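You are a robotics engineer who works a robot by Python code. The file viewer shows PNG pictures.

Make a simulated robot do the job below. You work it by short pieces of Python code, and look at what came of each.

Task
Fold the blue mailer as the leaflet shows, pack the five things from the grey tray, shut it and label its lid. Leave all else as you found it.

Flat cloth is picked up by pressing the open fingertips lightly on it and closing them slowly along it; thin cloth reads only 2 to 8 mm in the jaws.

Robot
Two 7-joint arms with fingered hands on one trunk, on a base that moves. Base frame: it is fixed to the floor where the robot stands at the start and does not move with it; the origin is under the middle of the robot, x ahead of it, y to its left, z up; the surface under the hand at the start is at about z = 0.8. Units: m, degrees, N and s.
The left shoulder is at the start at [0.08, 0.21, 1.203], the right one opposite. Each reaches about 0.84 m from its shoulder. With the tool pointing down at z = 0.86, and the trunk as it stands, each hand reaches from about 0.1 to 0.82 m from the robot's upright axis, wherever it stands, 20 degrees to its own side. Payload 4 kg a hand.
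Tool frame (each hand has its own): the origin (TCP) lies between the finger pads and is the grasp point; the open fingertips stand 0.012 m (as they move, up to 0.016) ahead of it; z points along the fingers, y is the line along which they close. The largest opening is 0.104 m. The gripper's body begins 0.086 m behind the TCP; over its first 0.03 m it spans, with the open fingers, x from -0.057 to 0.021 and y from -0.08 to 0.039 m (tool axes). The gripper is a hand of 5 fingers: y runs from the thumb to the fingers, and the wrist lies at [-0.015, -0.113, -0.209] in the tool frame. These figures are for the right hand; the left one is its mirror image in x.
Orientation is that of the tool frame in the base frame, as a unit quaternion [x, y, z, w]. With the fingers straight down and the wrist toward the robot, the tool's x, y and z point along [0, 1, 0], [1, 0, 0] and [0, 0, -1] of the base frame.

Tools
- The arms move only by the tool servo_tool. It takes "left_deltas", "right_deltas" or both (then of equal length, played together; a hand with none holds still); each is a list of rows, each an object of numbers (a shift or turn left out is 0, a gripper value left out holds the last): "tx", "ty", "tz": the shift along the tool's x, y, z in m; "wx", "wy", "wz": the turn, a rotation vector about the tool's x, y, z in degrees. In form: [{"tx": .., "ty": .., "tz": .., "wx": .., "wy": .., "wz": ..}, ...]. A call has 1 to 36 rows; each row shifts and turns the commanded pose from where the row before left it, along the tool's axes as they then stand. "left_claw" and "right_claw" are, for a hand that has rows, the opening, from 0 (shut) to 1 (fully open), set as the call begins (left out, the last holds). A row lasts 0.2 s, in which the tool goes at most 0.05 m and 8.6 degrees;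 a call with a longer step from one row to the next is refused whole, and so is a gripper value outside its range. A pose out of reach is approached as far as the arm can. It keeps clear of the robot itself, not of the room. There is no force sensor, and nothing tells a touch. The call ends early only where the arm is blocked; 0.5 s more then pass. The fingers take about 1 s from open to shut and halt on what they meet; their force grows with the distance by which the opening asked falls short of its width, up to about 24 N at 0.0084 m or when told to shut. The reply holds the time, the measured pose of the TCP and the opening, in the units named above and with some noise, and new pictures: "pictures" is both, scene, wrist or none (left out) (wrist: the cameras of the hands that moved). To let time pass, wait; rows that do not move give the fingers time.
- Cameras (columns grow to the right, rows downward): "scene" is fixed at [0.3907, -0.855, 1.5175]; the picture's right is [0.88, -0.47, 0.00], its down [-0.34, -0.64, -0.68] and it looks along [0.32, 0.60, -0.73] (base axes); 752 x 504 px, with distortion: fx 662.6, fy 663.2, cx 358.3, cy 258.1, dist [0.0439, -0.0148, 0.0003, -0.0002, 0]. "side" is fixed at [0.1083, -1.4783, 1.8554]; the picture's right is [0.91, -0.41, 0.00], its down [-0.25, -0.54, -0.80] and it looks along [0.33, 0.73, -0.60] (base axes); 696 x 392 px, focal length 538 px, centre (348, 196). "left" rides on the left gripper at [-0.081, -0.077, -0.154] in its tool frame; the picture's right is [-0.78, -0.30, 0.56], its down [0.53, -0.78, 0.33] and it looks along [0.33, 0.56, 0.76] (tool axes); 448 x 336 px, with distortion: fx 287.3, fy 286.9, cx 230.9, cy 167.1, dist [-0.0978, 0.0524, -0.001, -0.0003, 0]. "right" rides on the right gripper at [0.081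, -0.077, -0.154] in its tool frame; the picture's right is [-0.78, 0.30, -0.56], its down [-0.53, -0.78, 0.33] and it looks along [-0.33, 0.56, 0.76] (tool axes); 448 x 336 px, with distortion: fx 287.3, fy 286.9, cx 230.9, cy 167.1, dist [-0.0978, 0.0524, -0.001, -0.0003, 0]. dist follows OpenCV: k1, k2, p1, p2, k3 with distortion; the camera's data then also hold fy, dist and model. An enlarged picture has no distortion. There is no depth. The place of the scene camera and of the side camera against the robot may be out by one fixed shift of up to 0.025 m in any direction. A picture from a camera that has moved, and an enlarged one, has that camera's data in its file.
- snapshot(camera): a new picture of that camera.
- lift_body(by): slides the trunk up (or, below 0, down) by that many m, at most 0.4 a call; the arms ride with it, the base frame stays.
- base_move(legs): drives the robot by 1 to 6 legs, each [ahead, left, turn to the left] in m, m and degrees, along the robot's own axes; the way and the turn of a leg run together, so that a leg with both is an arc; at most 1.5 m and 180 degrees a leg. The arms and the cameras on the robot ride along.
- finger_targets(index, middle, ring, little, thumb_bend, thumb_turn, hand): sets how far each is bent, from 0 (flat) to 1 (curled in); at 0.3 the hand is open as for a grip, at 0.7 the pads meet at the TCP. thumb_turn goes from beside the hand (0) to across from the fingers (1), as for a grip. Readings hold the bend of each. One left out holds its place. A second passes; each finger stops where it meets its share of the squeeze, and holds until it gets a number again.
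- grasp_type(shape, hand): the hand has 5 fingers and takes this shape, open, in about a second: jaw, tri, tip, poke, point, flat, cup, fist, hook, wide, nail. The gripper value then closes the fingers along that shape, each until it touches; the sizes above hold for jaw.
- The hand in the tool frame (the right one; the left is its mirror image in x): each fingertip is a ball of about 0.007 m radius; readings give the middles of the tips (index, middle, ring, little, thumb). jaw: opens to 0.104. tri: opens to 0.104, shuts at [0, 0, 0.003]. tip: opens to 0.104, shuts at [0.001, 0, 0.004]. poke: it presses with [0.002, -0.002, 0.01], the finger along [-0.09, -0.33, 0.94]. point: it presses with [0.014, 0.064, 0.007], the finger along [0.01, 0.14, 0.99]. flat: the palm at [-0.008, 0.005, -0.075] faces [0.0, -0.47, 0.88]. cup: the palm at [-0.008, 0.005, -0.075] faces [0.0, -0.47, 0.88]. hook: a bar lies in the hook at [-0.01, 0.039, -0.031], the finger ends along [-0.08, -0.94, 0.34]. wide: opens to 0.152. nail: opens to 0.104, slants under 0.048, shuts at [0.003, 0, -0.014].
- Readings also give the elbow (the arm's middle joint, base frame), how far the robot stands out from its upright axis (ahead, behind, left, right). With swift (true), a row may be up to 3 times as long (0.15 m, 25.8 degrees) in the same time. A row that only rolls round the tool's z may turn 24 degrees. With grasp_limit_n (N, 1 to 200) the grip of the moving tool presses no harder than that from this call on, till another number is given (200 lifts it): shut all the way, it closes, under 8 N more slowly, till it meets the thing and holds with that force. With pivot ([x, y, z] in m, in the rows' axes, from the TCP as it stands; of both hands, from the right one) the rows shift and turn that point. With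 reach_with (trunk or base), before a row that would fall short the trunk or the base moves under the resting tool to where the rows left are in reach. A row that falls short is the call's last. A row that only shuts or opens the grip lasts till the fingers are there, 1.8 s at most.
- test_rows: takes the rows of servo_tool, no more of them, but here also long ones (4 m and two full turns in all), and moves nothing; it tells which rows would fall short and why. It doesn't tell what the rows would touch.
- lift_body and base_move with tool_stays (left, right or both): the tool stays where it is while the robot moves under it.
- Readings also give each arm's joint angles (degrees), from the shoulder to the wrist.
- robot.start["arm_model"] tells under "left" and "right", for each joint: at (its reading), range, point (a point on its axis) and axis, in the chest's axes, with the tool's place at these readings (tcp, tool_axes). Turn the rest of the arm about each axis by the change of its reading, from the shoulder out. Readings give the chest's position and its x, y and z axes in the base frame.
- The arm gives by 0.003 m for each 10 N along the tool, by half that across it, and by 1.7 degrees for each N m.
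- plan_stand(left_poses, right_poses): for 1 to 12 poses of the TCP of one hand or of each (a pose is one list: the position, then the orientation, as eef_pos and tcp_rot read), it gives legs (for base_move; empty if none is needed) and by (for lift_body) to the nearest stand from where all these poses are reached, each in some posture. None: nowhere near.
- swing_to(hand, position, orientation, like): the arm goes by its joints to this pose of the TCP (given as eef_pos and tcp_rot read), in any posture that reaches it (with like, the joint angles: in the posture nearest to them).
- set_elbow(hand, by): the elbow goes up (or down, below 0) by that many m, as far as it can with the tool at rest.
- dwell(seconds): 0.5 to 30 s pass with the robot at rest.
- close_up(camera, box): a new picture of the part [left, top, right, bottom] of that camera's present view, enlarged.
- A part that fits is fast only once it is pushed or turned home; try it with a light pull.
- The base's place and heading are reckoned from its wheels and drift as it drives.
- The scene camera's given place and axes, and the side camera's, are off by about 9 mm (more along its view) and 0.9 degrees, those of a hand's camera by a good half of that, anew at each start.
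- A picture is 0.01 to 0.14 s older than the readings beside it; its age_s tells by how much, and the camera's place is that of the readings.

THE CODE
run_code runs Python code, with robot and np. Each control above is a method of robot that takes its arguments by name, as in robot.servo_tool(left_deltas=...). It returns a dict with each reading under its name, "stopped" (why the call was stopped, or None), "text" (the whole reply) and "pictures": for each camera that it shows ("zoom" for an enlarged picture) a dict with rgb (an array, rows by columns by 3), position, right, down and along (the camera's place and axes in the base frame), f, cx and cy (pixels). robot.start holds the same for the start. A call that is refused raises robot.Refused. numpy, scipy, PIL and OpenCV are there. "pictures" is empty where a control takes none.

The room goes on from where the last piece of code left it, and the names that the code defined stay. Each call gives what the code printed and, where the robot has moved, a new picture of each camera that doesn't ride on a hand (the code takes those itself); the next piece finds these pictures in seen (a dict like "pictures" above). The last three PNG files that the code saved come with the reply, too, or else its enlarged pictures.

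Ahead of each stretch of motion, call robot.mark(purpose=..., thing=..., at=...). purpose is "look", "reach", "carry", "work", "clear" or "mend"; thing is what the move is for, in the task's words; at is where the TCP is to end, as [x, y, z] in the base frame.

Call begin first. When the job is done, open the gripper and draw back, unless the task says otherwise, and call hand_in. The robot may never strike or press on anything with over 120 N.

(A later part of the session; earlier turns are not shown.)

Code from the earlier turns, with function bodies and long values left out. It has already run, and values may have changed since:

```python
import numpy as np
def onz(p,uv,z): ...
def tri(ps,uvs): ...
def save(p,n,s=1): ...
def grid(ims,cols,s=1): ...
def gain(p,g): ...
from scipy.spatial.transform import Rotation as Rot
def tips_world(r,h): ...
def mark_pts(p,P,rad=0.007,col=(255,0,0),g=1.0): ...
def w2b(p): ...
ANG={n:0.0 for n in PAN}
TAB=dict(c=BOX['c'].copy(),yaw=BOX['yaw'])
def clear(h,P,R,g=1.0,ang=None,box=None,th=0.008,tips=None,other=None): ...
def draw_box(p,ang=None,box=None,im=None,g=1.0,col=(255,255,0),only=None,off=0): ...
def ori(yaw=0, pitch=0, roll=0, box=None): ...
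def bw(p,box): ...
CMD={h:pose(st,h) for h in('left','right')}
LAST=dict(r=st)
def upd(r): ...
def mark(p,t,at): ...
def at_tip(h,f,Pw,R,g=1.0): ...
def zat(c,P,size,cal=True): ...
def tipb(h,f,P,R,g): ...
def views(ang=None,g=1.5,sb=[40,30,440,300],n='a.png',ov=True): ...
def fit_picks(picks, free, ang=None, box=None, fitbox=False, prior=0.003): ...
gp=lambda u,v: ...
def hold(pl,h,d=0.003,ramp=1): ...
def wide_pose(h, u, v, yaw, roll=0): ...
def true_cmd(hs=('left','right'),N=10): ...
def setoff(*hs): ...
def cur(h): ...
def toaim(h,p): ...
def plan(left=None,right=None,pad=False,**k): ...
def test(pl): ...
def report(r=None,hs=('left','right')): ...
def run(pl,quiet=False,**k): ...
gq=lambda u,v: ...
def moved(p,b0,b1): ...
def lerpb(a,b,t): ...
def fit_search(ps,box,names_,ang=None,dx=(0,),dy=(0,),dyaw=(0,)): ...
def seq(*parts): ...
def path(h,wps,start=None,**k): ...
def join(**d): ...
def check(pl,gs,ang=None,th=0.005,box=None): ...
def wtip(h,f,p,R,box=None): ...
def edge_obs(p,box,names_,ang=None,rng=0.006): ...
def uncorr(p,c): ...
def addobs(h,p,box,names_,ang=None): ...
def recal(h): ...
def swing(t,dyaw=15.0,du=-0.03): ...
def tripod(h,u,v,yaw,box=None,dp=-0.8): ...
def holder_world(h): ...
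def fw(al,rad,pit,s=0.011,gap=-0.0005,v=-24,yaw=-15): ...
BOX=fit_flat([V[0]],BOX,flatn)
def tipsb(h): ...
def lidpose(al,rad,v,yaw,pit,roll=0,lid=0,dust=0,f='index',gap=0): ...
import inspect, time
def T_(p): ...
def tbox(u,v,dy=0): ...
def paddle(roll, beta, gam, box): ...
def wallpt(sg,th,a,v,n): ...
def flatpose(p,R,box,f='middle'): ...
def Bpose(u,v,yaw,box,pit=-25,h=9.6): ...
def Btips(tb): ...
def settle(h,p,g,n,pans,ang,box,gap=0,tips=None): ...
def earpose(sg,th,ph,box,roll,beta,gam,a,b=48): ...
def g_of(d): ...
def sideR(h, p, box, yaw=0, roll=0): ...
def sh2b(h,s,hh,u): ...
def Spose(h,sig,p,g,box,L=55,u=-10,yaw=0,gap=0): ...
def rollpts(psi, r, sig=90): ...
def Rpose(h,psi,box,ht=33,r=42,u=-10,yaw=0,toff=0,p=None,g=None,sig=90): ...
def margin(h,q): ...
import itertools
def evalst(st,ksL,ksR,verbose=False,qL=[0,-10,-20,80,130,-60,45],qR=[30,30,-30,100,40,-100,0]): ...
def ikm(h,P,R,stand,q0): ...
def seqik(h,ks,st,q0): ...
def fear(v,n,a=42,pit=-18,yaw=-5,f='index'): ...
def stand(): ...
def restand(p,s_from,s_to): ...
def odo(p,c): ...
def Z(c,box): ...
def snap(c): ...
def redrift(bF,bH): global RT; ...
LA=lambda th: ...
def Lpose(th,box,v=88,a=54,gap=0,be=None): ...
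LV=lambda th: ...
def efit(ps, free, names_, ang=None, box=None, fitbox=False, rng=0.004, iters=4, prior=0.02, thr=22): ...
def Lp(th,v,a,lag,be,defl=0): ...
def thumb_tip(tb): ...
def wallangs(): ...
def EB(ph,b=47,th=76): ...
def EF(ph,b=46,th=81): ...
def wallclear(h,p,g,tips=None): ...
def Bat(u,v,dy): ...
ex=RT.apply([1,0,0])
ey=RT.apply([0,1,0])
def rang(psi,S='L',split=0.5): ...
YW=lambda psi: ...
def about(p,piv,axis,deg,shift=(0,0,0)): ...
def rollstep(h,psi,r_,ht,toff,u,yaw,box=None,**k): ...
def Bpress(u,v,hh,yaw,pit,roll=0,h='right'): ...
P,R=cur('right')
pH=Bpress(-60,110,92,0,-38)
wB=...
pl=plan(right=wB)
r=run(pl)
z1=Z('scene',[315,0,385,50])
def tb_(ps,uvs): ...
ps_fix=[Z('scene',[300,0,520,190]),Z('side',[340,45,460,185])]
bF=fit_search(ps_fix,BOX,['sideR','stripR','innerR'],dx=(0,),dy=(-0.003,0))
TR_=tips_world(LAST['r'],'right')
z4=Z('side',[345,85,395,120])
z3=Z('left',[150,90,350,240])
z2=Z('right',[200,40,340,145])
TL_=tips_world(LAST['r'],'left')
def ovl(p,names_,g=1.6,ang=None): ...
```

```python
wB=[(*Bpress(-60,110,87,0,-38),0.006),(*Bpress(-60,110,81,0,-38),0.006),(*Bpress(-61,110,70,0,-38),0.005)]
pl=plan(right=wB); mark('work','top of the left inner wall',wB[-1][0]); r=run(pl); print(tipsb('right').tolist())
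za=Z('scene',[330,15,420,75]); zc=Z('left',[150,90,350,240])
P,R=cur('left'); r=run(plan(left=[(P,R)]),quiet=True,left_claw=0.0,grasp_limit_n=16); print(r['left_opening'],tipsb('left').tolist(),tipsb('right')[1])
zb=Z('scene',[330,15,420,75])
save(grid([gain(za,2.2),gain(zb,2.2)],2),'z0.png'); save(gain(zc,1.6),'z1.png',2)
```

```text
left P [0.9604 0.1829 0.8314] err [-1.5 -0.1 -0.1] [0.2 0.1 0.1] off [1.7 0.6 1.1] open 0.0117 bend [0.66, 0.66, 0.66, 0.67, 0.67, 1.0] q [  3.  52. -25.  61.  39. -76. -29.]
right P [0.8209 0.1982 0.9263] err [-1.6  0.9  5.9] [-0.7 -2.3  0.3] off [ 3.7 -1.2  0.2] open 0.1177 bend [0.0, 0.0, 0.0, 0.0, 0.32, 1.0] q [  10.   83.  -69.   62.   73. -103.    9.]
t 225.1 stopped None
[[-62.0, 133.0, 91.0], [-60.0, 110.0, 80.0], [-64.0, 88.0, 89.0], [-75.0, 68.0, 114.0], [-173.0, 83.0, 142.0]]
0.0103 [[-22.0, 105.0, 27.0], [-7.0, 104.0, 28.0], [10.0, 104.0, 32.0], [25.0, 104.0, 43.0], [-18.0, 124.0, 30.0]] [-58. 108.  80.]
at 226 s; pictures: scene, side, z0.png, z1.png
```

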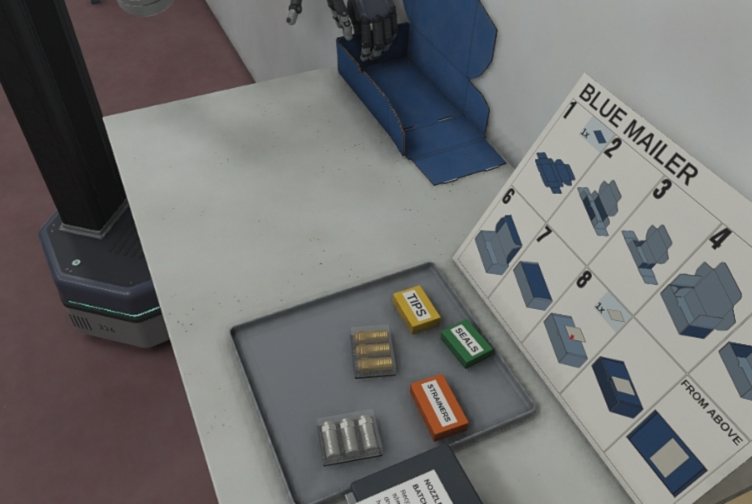

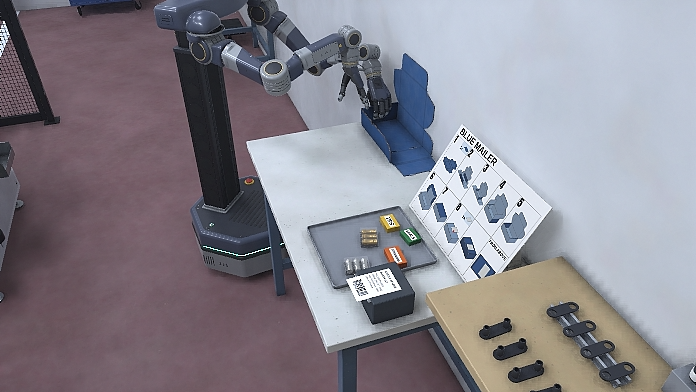

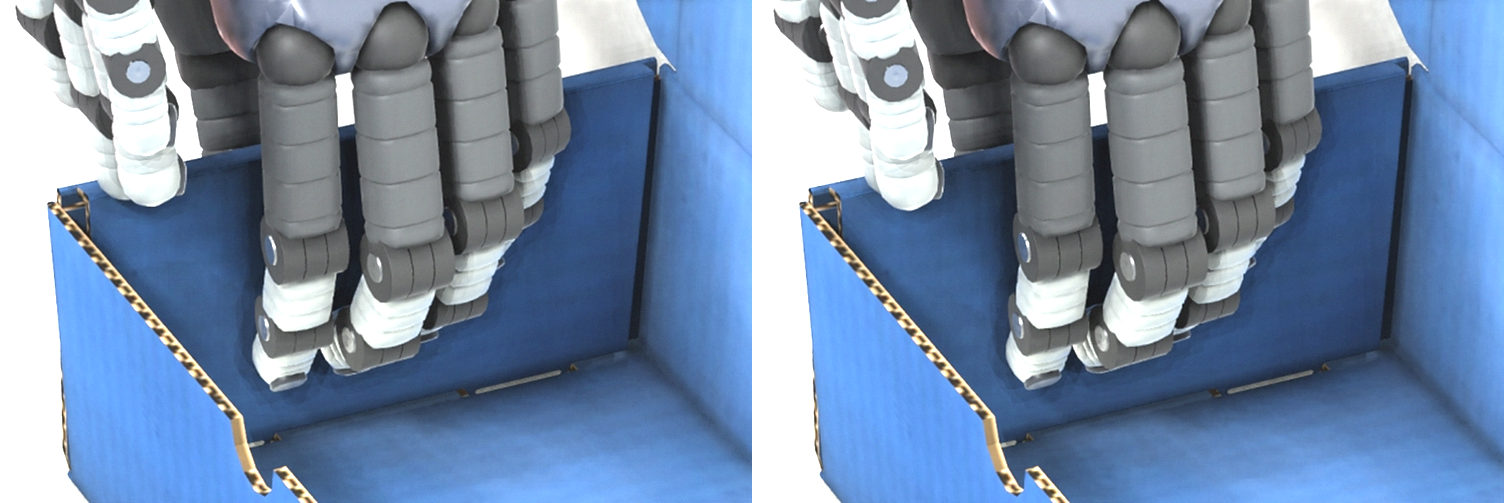

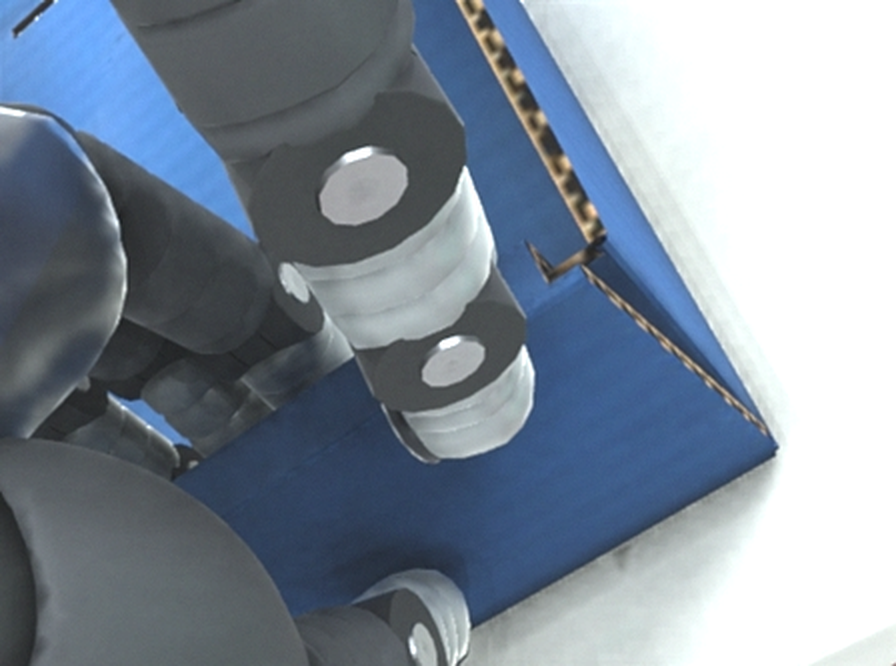

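```python
pl=plan(right=[(*Bpress(-66,106,100,0,-38),0.02)]); mark('clear','left inner wall of the blue mailer',pl['right'][-1][0]); r=run(pl,quiet=True)
P,R=cur('left'); r=run(plan(left=[(P-0.001*ey,R)]),quiet=True,left_claw=0.24,grasp_limit_n=200); r=upd(robot.dwell(seconds=1)); print(r['left_opening'],tipsb('left').tolist())
zb=Z('scene',[330,15,420,75]); zc=Z('scene',[372,48,408,72])
save(grid([gain(zb,2.2),gain(zc,2.5)],2),'z0.png')
```

```text
0.0252 [[-24.0, 95.0, 27.0], [-8.0, 96.0, 27.0], [8.0, 94.0, 31.0], [24.0, 92.0, 43.0], [-18.0, 135.0, 29.0]]
at 230 s; pictures: scene, side, z0.png
```

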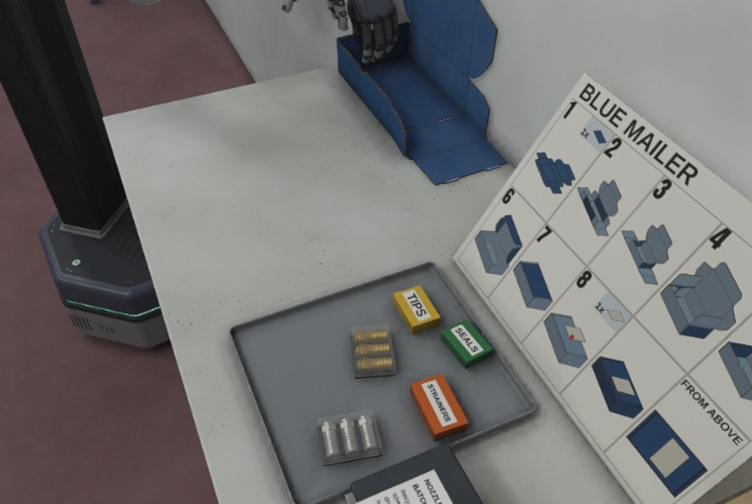

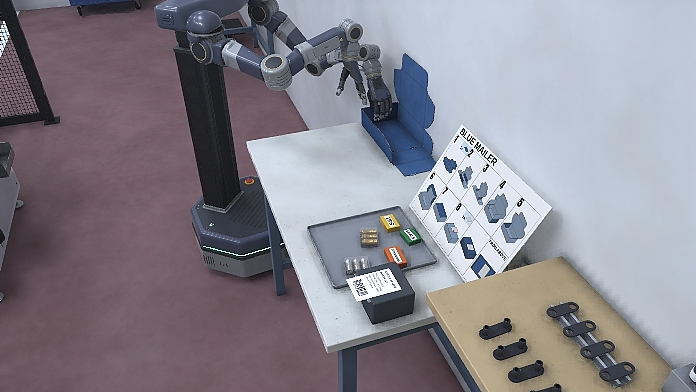

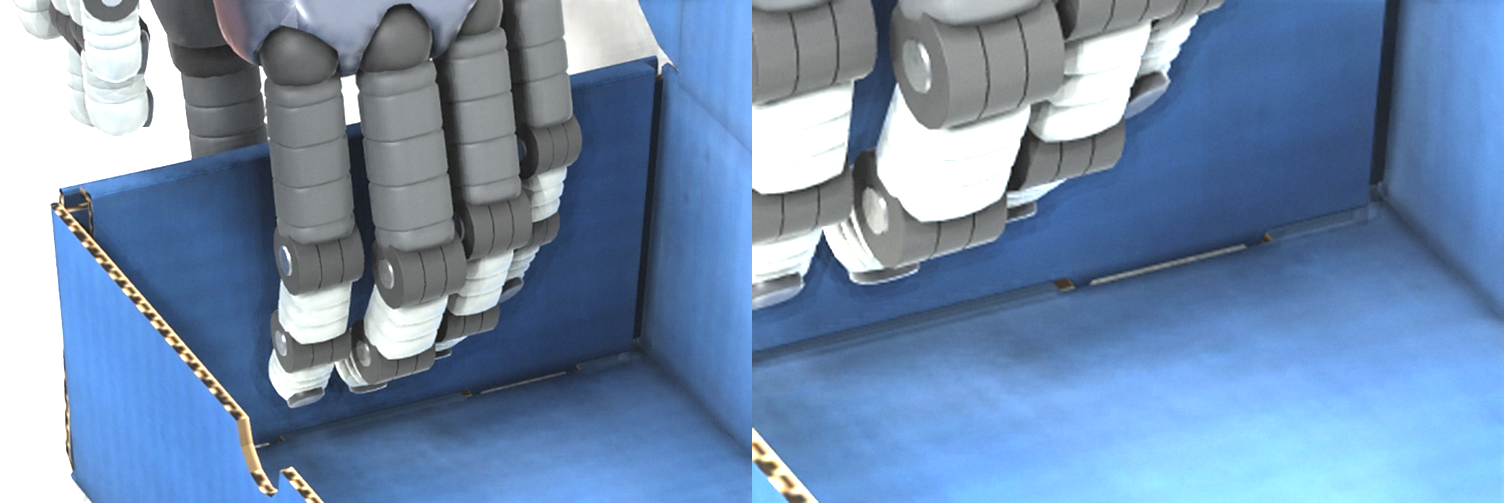

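```python
ANG.update(sideL=90,stripL=90,innerL=90,front=86,back=87,lid=0,tuck=-2,earFL=90,earBL=90,earFR=-3,earBR=0)
def mir(p,box=None):
    box=box or BOX; Rb=Rot.from_euler('z',box['yaw'],degrees=True).as_matrix(); M=Rb@np.diag([1,-1,1])@Rb.T
    return box['c']+M@(p[0]-box['c']),Rot.from_matrix(M@p[1].as_matrix()@np.diag([-1,1,1]))
BX4=tbox(25,134)
def EBr(ph,box,b=47): return mir(earpose(1,87,ph,box,84,np.interp(ph,[0,90,160],[5,0,-10]),-13,53,b),box)
def EFr(ph,box,b=47): return mir(earpose(-1,86,ph,box,92,np.interp(ph,[0,90,160],[-5,0,12]),-13,53,b),box)
def Ahold(u,v,box,pit=-20,hh=9.6,yaw=0): return mir(Bpose(u,-v,-yaw,box,pit,hh),box)
def wedge(u,v,hh,p,box,yaw=0): R=ori(90+yaw,p,0,box); return at_tip('right','middle',bw([u,v,hh],box),R,'flat'),R
KA=[Ahold(22,10,BX4),Ahold(130,10,BX4,10,245),Ahold(-60,-110,BX4,-38,80)]
KB=[EBr(-10,BX4),EBr(150,BX4),EFr(-15,BX4),EFr(150,BX4),wedge(-60,-240,9,18,BX4),wedge(-10,-125,105,50,BX4),Rpose('right',0,BX4,40,34,-6,0,0,62,0.55)[0],Rpose('right',180,BX4,37,35,-6,0)[0]]
for k in KB[:5]: print(clear('right',*k,'flat',None,BX4,0.012))
t0=time.time()
for bx,by,cz in itertools.product((0.12,0.18),(0.0,-0.08,-0.16),(1.16,1.22)):
    st=[bx,by,-5,cz]; print(st,evalst(st,KA,[],qL=[-20,30,20,100,-20,-100,0]),evalst(st,[],KB,qR=[20,0,0,80,-70,-70,0]))
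    if time.time()-t0>50: break
```

```text
['earBR:ring 6', 'TABLE:little 10']
['base:little 11', 'sideR:little 11']
['earFR:middle_nail 8', 'TABLE:little 9']
['base:little 11', 'sideR:little 10']
['innerR:middle -1', 'TABLE:index -1']
[0.12, 0.0, -5, 1.16] (8, 0.0) (-13, 22.4)
[0.12, 0.0, -5, 1.22] (7, 0.0) (-13, 39.5)
[0.12, -0.08, -5, 1.16] (10, 0.0) (-13, 13.3)
[0.12, -0.08, -5, 1.22] (7, 0.0) (-13, 30.5)
[0.12, -0.16, -5, 1.16] (9, 0.0) (-13, 11.3)
[0.12, -0.16, -5, 1.22] (10, 0.0) (-13, 28.4)
[0.18, 0.0, -5, 1.16] (6, 0.0) (7, 0.0)
[0.18, 0.0, -5, 1.22] (8, 0.0) (-13, 5.3)
[0.18, -0.08, -5, 1.16] (9, 0.0) (12, 0.0)
[0.18, -0.08, -5, 1.22] (15, 0.0) (-4, 0.0)
[0.18, -0.16, -5, 1.16] (3, 0.0) (15, 0.0)
[0.18, -0.16, -5, 1.22] (0, 36.6) (-1, 0.0)
at 230 s; pictures: none, as the robot has not moved
```

```python
BX4=tbox(5,134); print(T_(BOX['c']))
dW=BX4['c']-BOX['c']; P,R=cur('left')
mark('carry','blue mailer',P+dW)
r=run(plan(left=[(P,R)]),quiet=True,left_claw=0.0); print(r['left_opening'])
S_=stand(); dd=Rot.from_euler('z',-S_[2],degrees=True).apply(dW)
r=upd(robot.base_move(legs=[[float(dd[0]),float(dd[1]),0]])); print(r['stopped'],stand())
CMD.update(true_cmd())
ps_fix=[Z('scene',[130,0,380,240]),Z('side',[255,75,395,205])]
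bF=fit_search(ps_fix,BX4,['sideR','stripR','innerR','dustR','earBR'],dx=(-0.008,0,0.008,0.016),dy=(-0.008,0,0.008),dyaw=(-3,0,3,6)); BOX.update(bF); print(T_(BOX['c']),BOX['yaw']-TAB['yaw'],tipsb('left').tolist(),tipsb('right').tolist())
v=views(n='v20.png',sb=[90,0,420,220])
```

```text
[332.7 134.1   0. ]
0.0042
None [0.1641, 0.6291, -44.7, 1.1275]
left meas-cmd [1.2 0.2 0.9] [0.26 0.03 0.36] rms 0.79
right meas-cmd [ 0.4 -0.7 -0.1] [-0.27  0.03 -0.1 ] rms 0.99
fit n 1 med res mm 0.0 {'c': array([0.6412, 0.0873, 0.8   ]), 'yaw': np.float64(-8.25719933480325)}

[  4.7 126.1   0. ] -3.0149369660985412 [[-34.0, 109.0, 29.0], [-17.0, 113.0, 28.0], [-2.0, 118.0, 32.0], [14.0, 116.0, 46.0], [-31.0, 130.0, 30.0]] [[-82.0, 130.0, 111.0], [-80.0, 107.0, 100.0], [-82.0, 85.0, 108.0], [-91.0, 64.0, 134.0], [-188.0, 74.0, 167.0]]
at 234 s; pictures: scene, side, v20.png
```

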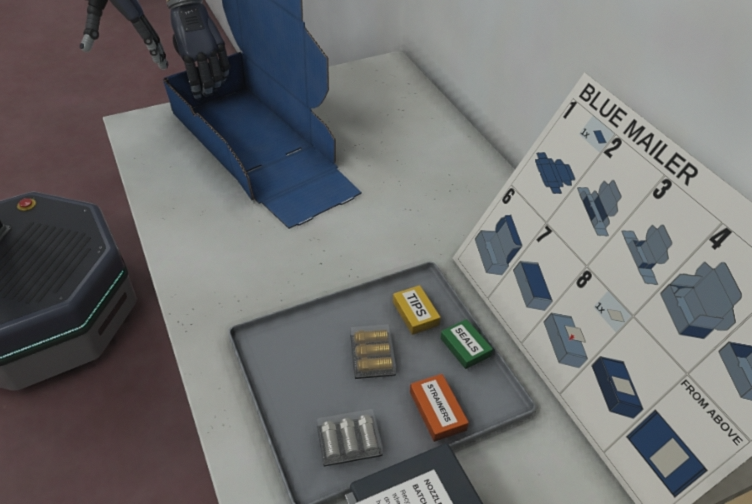

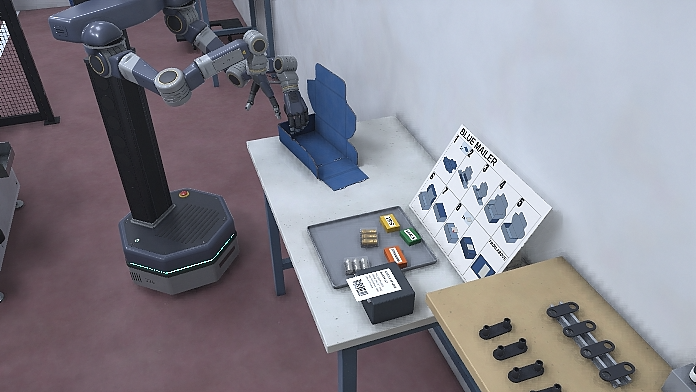

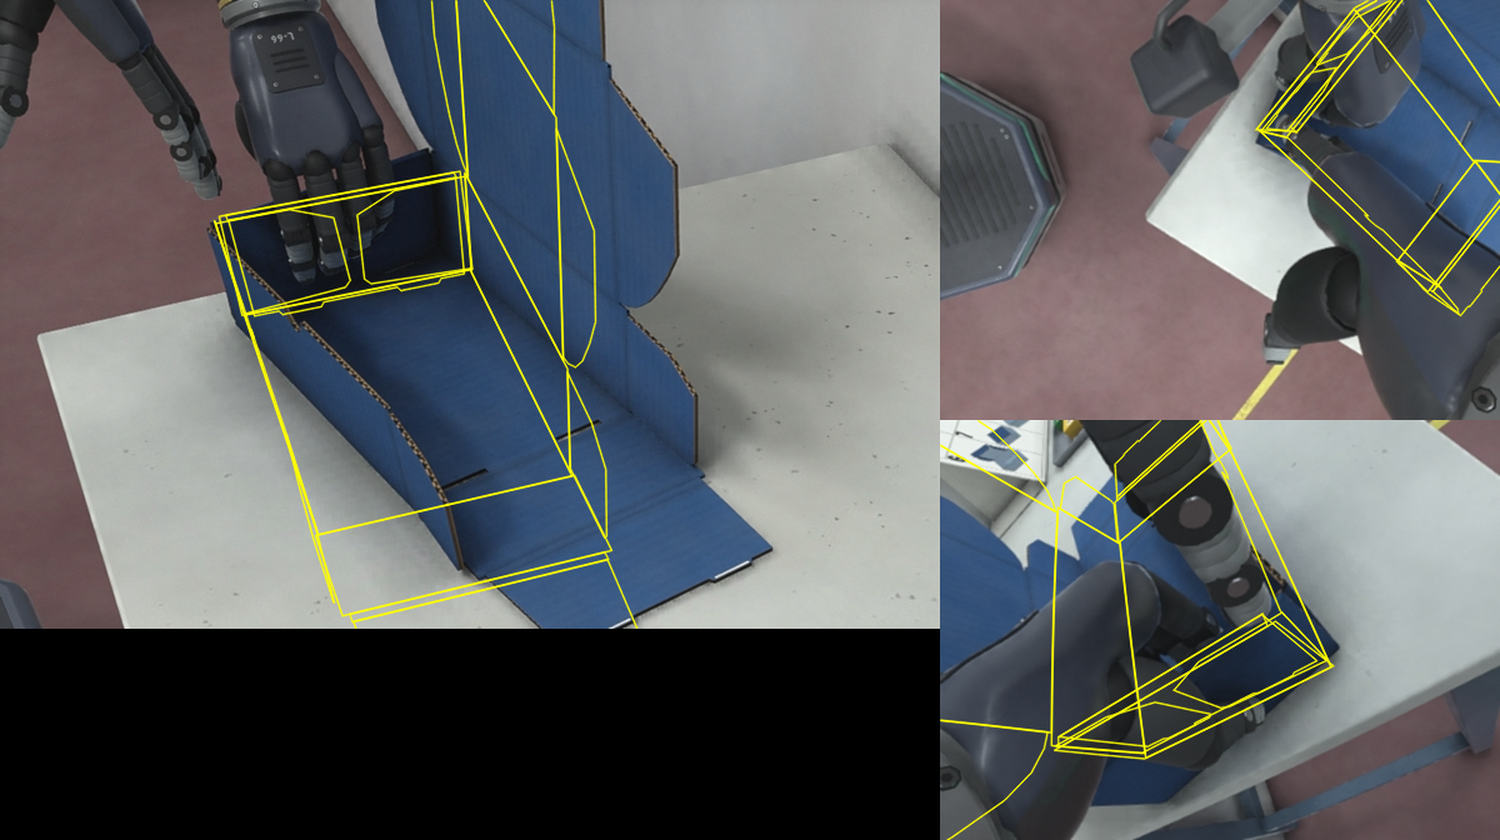

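```python
def boxfit(guess,names_=None,dx=(-0.008,0,0.008),dy=(-0.008,0,0.008),dyaw=(-3,0,3),hands=False):
    ps=[zat('scene',guess['c']+[0,0,0.04],0.55),zat('side',guess['c']+[0,0,0.04],0.6)]
    b=fit_search(ps,guess,names_ or ['sideR','stripR','innerR'],dx=dx,dy=dy,dyaw=dyaw); print('box',T_(b['c'])[:2],round(b['yaw']-TAB['yaw'],2)); return b,ps
bF,ps_fix=boxfit(tbox(24,138,11)); BOX.update(bF); print(tipsb('left').tolist())
save(draw_box(ps_fix[0],g=1.6),'z0.png',1.3); save(gain(zat('scene',bw([0,110,35],BOX),0.2),2.4),'z1.png',1.2)
```

```text
fit n 31 med res mm 0.15 {'c': array([0.6646, 0.1006, 0.8   ]), 'yaw': np.float64(7.7493795982817835)}

box [ 26.8 141.5] 12.99
[[-28.0, 105.0, 29.0], [-10.0, 104.0, 28.0], [6.0, 104.0, 32.0], [20.0, 97.0, 46.0], [-19.0, 123.0, 30.0]]
at 234 s; pictures: z0.png, z1.png
```

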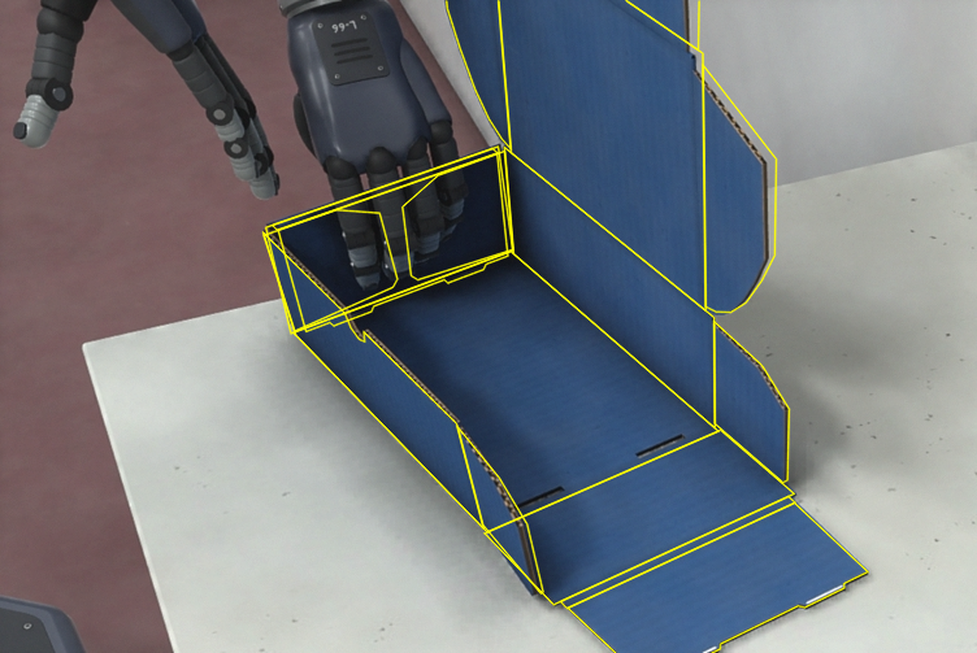

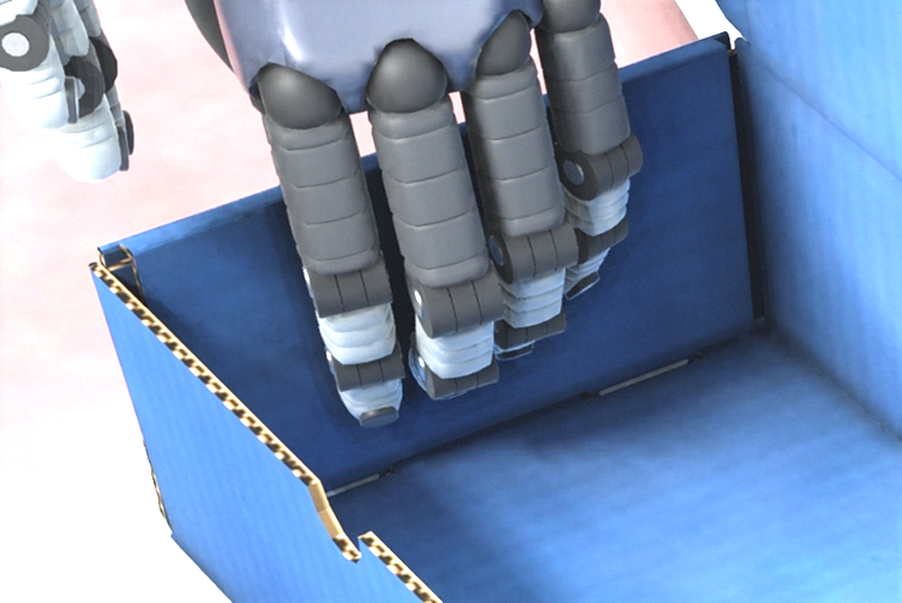

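```python
ST2=[0.18,-0.07,-5,1.17]; S_=stand()
Sn=list(S_)
tA=restand(Ahold(-35,10,BX4,-20,150),ST2,Sn); pe=EFr(-15,BX4); tB=restand((pe[0]+[-0.03,-0.02,0.12],pe[1]),ST2,Sn)
P,R=cur('left'); pA1=about((P,R),P,[0,0,1],-16,0.004*ex*0)
PB,RB=cur('right')
wB=[(PB+[-0.04,0.0,0.025],RB),tB]
pB_=path('right',wB); pA_1=path('left',[pA1],rstep=5)
pA_2=path('left',[(pA1[0]+[0,0,0.002],pA1[1]),(pA1[0]+[0,0,0.002],pA1[1]),(pA1[0]+[-0.005,0,0.075],pA1[1],0.03),tA],start=pA1)
pA_2=[pA1]+pA_2
full=join(left=pA_1+pA_2,right=pB_); print(len(pA_1),len(pA_2),len(pB_),tA[0],tB[0])
bb=tbox(3,136,-3)
check({h:full[h][len(pA_1):] for h in full},dict(left=0.3,right='wide'),box=bb,th=0.006); test(full)
evalst(S_,[tA],[tB],True,qL=[-20,30,20,100,-20,-100,0],qR=[20,0,0,80,-70,-70,0])
```

```text
4 18 13 [0.5254 0.5598 0.9259] [0.3073 0.448  0.9506]
test: 22 rows; every row is in reach
left [-65.  93.  80. 135. -84. -90. -70.] 0.0 elbow [-418.  449.  340.] w6 [-174.  622.  364.]
right [ -15.   -4.   26.  122.   88. -111.   26.] 0.0 elbow [-624.  434.   30.] w6 [-460.  242.  193.]
at 234 s; pictures: scene, side
```

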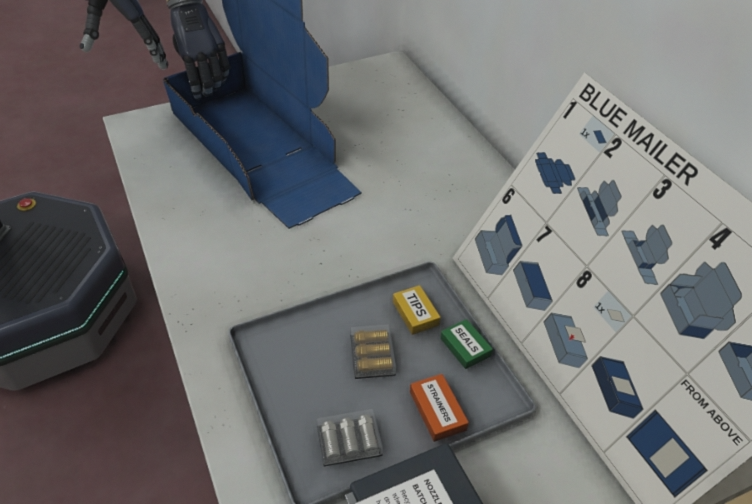

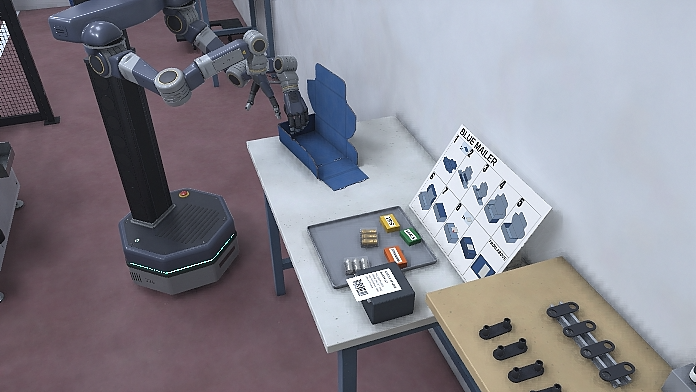

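```python
tA=restand(Ahold(-15,10,BX4,-8,135),ST2,Sn)
pe=EFr(-15,BX4); pe=about(pe,pe[0],[0,0,1],-20); tB=restand((pe[0]+[-0.03,-0.01,0.10],pe[1]),ST2,Sn)
pB_=path('right',[(PB+[-0.04,0.0,0.025],RB),tB])
pA_2=path('left',[(pA1[0]+[0,0,0.012],pA1[1],0.008),(pA1[0]+[-0.005,0,0.075],pA1[1],0.03),tA],start=pA1); pA_2=[pA1]+pA_2
full=join(left=pA_1+pA_2,right=pB_); n1=len(pA_1)
if test(full):
    mark('carry','blue mailer',pA1[0]); r=run({h:full[h][:n1] for h in full},quiet=True)
    mark('clear','blue mailer',tA[0]); r=run({h:full[h][n1:] for h in full},left_claw=0.3); setoff('left','right')
    r=upd(robot.finger_targets(hand='left',index=0,middle=0,ring=0,little=0,thumb_bend=0.25,thumb_turn=0.97))
    r=upd(robot.finger_targets(hand='right',index=0,middle=0,ring=0,little=0,thumb_bend=0.7,thumb_turn=0.0)); print(r['left_fingertips'],r['right_fingertips'],r['right_bend'],r['stands out'])
bF,ps_fix=boxfit(tbox(0,136,-2),dyaw=(-6,-3,0,3,6),dx=(-0.008,0,0.008,0.016)); BOX.update(bF)
```

```text
test: 23 rows; every row is in reach
left P [0.5352 0.5427 0.8904] err [-3.2 -4.1  1.8] [0.3 0.7 0.9] off [1.7 0.6 1.1] open 0.0315 bend [0.59, 0.58, 0.58, 0.58, 0.58, 1.0] q [  66.   42.  -73.  141.   37. -115.   41.]
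right P [0.3096 0.4579 0.9298] err [-4.1  2.2 -0.8] [-0.8 -0.1  0.4] off [ 3.7 -1.2  0.2] open 0.1177 bend [0.0, 0.0, 0.0, 0.0, 0.32, 1.0] q [ 107.   61. -136.  133.  115.  -35.    6.]
t 240.8 stopped None
[[-0.0126, 0.0961, -0.0245], [0.0111, 0.1061, -0.0186], [0.0337, 0.0969, -0.0248], [0.0544, 0.0778, -0.0388], [-0.0052, -0.0638, 0.0006]] [[0.0121, 0.0985, -0.0278], [-0.0107, 0.1059, -0.0191], [-0.0325, 0.0985, -0.0238], [-0.053, 0.075, -0.0375], [0.0014, -0.019, 0.0072]] [0.0, 0.0, 0.0, 0.0, 0.32, 1.0] [0.443, 0.27, 0.467, 0.54]
Traceback (most recent call last):
  File "code121", line 11, in <module>
    bF,ps_fix=boxfit(tbox(0,136,-2),dyaw=(-6,-3,0,3,6),dx=(-0.008,0,0.008,0.016)); BOX.update(bF)
              ~~~~~~^^^^^^^^^^^^^^^^^^^^^^^^^^^^^^^^^^^^^^^^^^^^^^^^^^^^^^^^^^^^^
  File "code119", line 3, in boxfit
    b=fit_search(ps,guess,names_ or ['sideR','stripR','innerR'],dx=dx,dy=dy,dyaw=dyaw); print('box',T_(b['c'])[:2],round(b['yaw']-TAB['yaw'],2)); return b,ps
  File "code41", line 14, in fit_search
    print(best[2]); return best[1]
          ~~~~^^^
TypeError: 'NoneType' object is not subscriptable
at 243 s; pictures: scene, side, 629_zoom.png, 631_zoom.png
```

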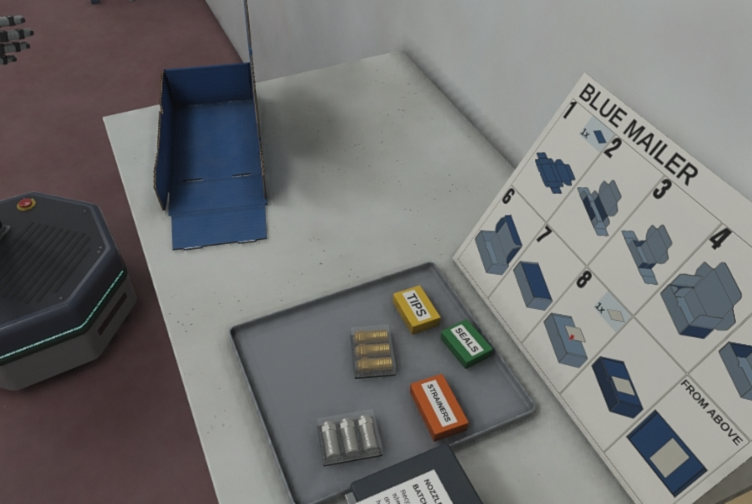

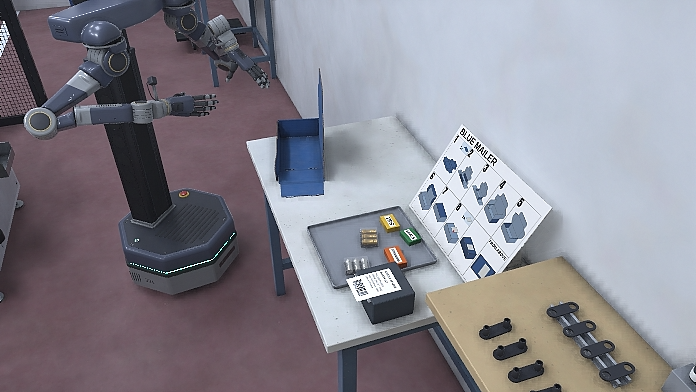

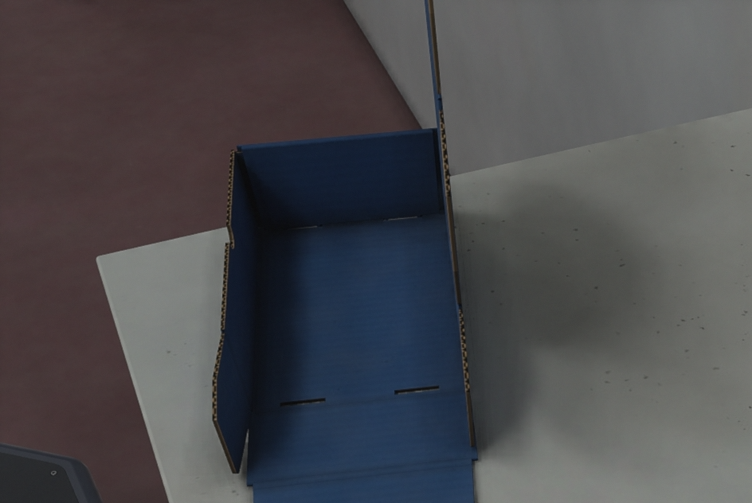

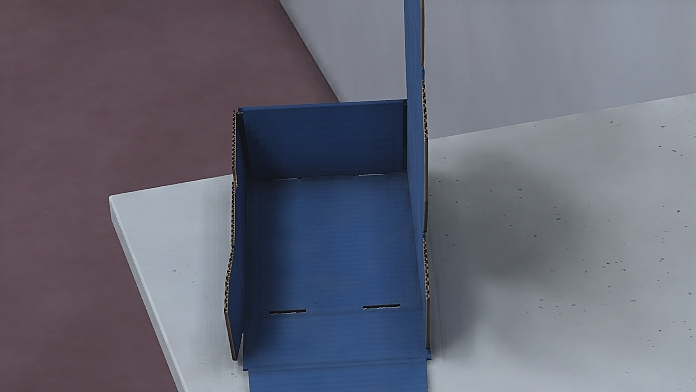

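```python
bF,ps_fix=boxfit(tbox(-25,140,-17),dyaw=(-3,0,3),dx=(-0.016,-0.008,0,0.008)); BOX.update(bF)
save(draw_box(ps_fix[0],g=1.6),'z0.png',1.2)
def keys(b):
    KA=[Ahold(22,10,b),Ahold(130,10,b,10,245),Ahold(-60,-110,b,-38,80)]
    KB=[EBr(-10,b),EBr(150,b),EFr(-15,b),EFr(150,b),wedge(-60,-240,9,18,b),wedge(-10,-125,105,50,b),Rpose('right',0,b,40,34,-6,0,0,62,0.55)[0],Rpose('right',180,b,37,35,-6,0)[0]]
    return KA,KB
KA,KB=keys(BOX); t0=time.time()
for bx,by,hd,cz in itertools.product((0.06,0.12),(0.08,0.0,-0.08),(-5,-15),(1.19,)):
    st=[bx,by,hd,cz]; print(st,evalst(st,KA,[],qL=[-20,30,20,100,-20,-100,0]),evalst(st,[],KB,qR=[20,0,0,80,-70,-70,0]))
    if time.time()-t0>50: break
```

```text
fit n 8 med res mm 0.01 {'c': array([0.6163, 0.0934, 0.8   ]), 'yaw': np.float64(-19.64528782501047)}

box [-20.6 129.9] -14.4
[0.06, 0.08, -5, 1.19] (9, 0.0) (3, 0.0)
[0.06, 0.08, -15, 1.19] (8, 0.0) (-13, 10.3)
[0.06, 0.0, -5, 1.19] (11, 0.0) (14, 0.0)
[0.06, 0.0, -15, 1.19] (8, 0.0) (-1, 0.0)
[0.06, -0.08, -5, 1.19] (12, 0.0) (17, 0.0)
[0.06, -0.08, -15, 1.19] (10, 0.0) (10, 0.0)
[0.12, 0.08, -5, 1.19] (11, 0.0) (0, 46.2)
[0.12, 0.08, -15, 1.19] (11, 0.0) (7, 0.0)
[0.12, 0.0, -5, 1.19] (8, 0.0) (11, 0.0)
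[0.12, 0.0, -15, 1.19] (0, 73.2) (15, 0.0)
[0.12, -0.08, -5, 1.19] (9, 0.0) (17, 0.0)
[0.12, -0.08, -15, 1.19] (0, 15.9) (21, 0.0)
at 243 s; pictures: z0.png
```

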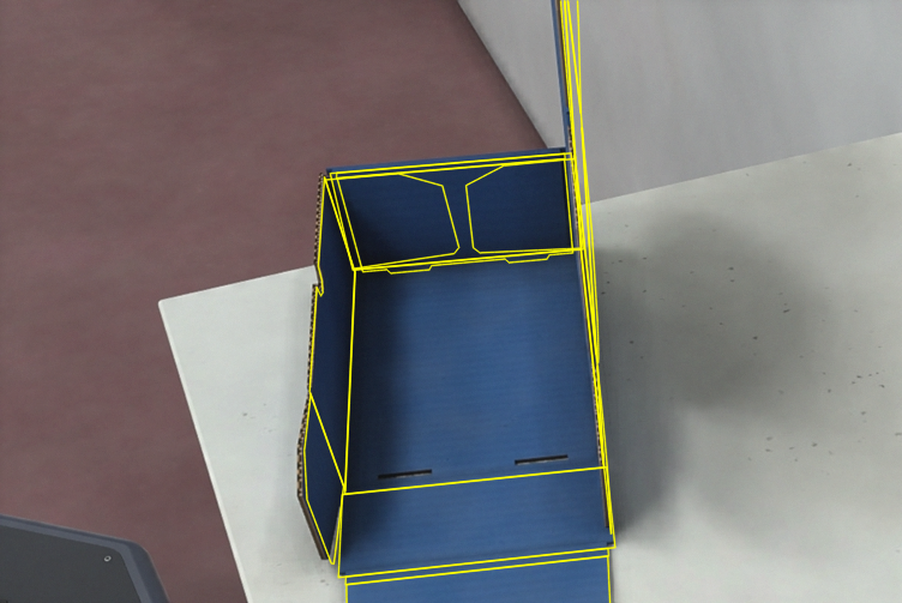

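```python
ST2=[0.11,-0.07,-8,1.19]
def twist(S0,S1):
    d=Rot.from_euler('z',-S0[2],degrees=True).apply([S1[0]-S0[0],S1[1]-S0[1],0]); ph=S1[2]-S0[2]; f=np.radians(ph)/2
    d=Rot.from_euler('z',-ph/2,degrees=True).apply(d)*(f/np.sin(f) if abs(f)>1e-6 else 1); return [float(d[0]),float(d[1]),float(ph)]
mark('reach','right ears of the blue mailer',EFr(-15,BOX)[0])
r=upd(robot.lift_body(by=0.06)); print(r['right_fingertips'][4],r['right_bend'])
leg=twist(stand(),ST2); print(leg)
r=upd(robot.base_move(legs=[leg])); print(r['stopped'],stand(),r['right_fingertips'][4],r['right_bend'])
CMD.update(true_cmd()); setoff('left','right')
def boxfit(guess,names_=None,dx=(-0.008,0,0.008),dy=(-0.008,0,0.008),dyaw=(-3,0,3)):
    ps=[zat('scene',bw([0,-90,10],guess),0.62),zat('side',bw([0,-90,10],guess),0.7)]
    b=fit_search(ps,guess,names_ or ['sideR','stripR','innerR'],dx=dx,dy=dy,dyaw=dyaw); print('box',T_(b['c'])[:2],round(b['yaw']-TAB['yaw'],2)); return b,ps
bF,ps_fix=boxfit(BOX,dx=(-0.004,0.004),dy=(0,0.008),dyaw=(-1,1)); BOX.update(bF)
v=views(n='v21.png',sb=[60,20,420,260])
```

```text
[0.017, -0.0195, 0.0062] [0.0, 0.0, 0.0, 0.0, 0.32, 0.97]
[0.26644006854809776, -0.6616850006933053, 36.7]
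None [0.1144, -0.0806, -6.5, 1.1873] [0.0922, 0.0075, -0.0504] [0.0, 0.0, 0.0, 0.0, 0.34, 0.21]
left meas-cmd [ 0.2  0.  -1.2] [-0.04 -0.16  0.06] rms 0.78
right meas-cmd [0.2 0.7 1.4] [-0.18  0.19 -0.4 ] rms 0.96
fit n 41 med res mm 0.27 {'c': array([0.6162, 0.0984, 0.8   ]), 'yaw': np.float64(-19.12100776961901)}

box [-21.2 134.9] -13.88
at 249 s; pictures: scene, side, v21.png
```

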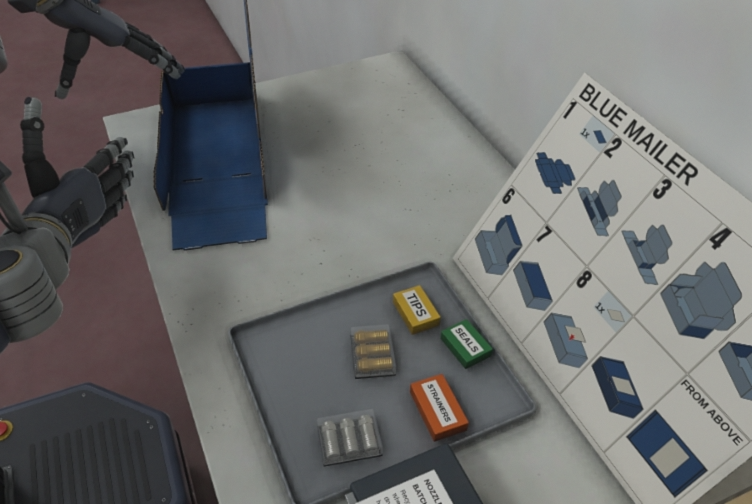

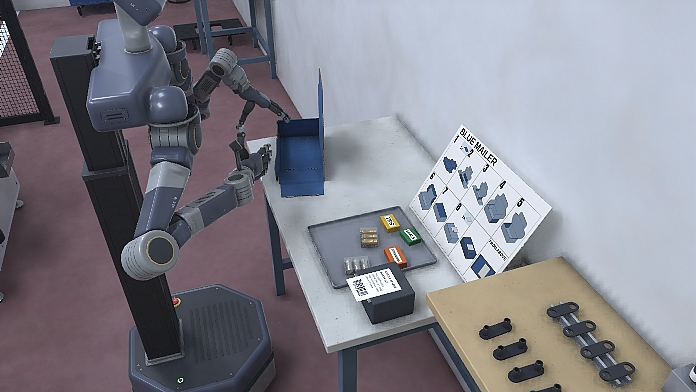

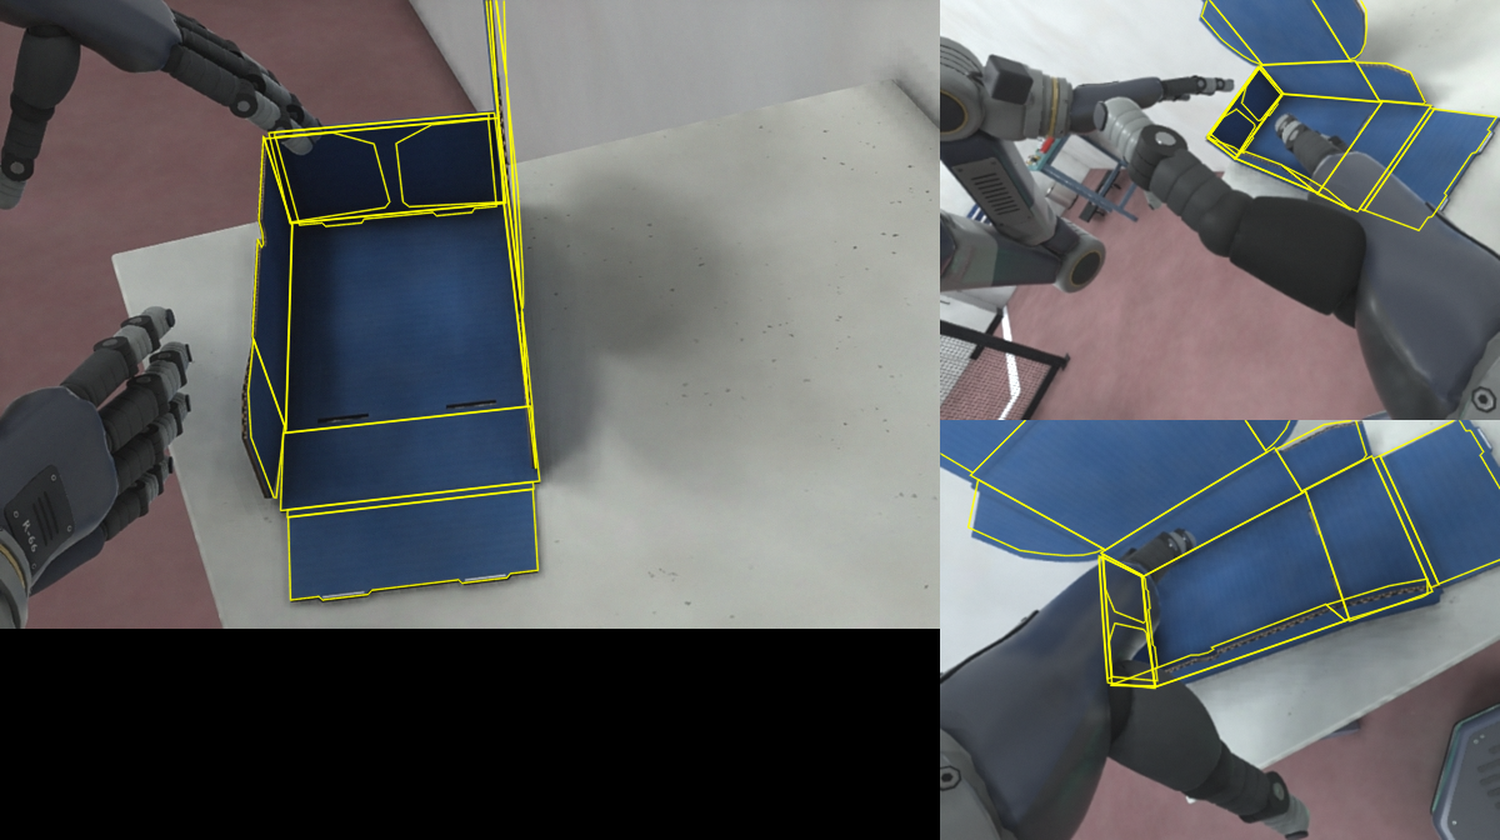

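```python
zl=Z('left',[280,0,448,126]); zr=Z('right',[280,60,448,186])
bL=fit_search([zl,v[2]],BOX,['sideR','stripR','innerR'],dx=(-0.006,0),dy=(-0.004,0.002)); bR=fit_search([zr,v[1]],BOX,['sideR','stripR','innerR'],dx=(-0.006,0),dy=(-0.004,0.002))
bH=fit_search([zl,zr,v[1],v[2]],bL,['sideR','stripR','innerR'])
for b in (bL,bR,bH): print(np.round(w2b(b['c'])*1000,1),round(b['yaw']-BOX['yaw'],2),np.round(w2b(bw([0,-220,0],b))*1000,1))
a_,b_=efit([v[1],v[2]],['back','lid'],['lid','tuck','dustR','dustL','earBR'],None,bH,rng=0.008,iters=4,thr=12)
save(grid([draw_box(zl,a_,bH,g=1.3),draw_box(zr,a_,bH,g=1.3)],2),'z0.png',1.7); save(draw_box(v[2],a_,bH,g=1.3),'z1.png',2.2)
```

```text
fit n 15 med res mm 0.16 {'c': array([0.6036, 0.0964, 0.8   ]), 'yaw': np.float64(-17.12654516068989)}

fit n 48 med res mm 0.32 {'c': array([0.6099, 0.0959, 0.8   ]), 'yaw': np.float64(-18.241292484312172)}

fit n 66 med res mm 0.74 {'c': array([0.6082, 0.0964, 0.8   ]), 'yaw': np.float64(-17.92279947873187)}

[-11.3  -6.    0. ] 1.99 [  -3.6 -225.9    0. ]
[-5.1 -4.4  0. ] 0.88 [  -1.7 -224.4    0. ]
[-6.9 -4.6  0. ] 1.2 [  -2.3 -224.5    0. ]
{'back': 87.8, 'lid': -3.9} res 1.15 {'lid': 0, 'tuck': 0, 'dustR': 14, 'dustL': 16, 'earBR': 24}
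at 249 s; pictures: z0.png, z1.png
```

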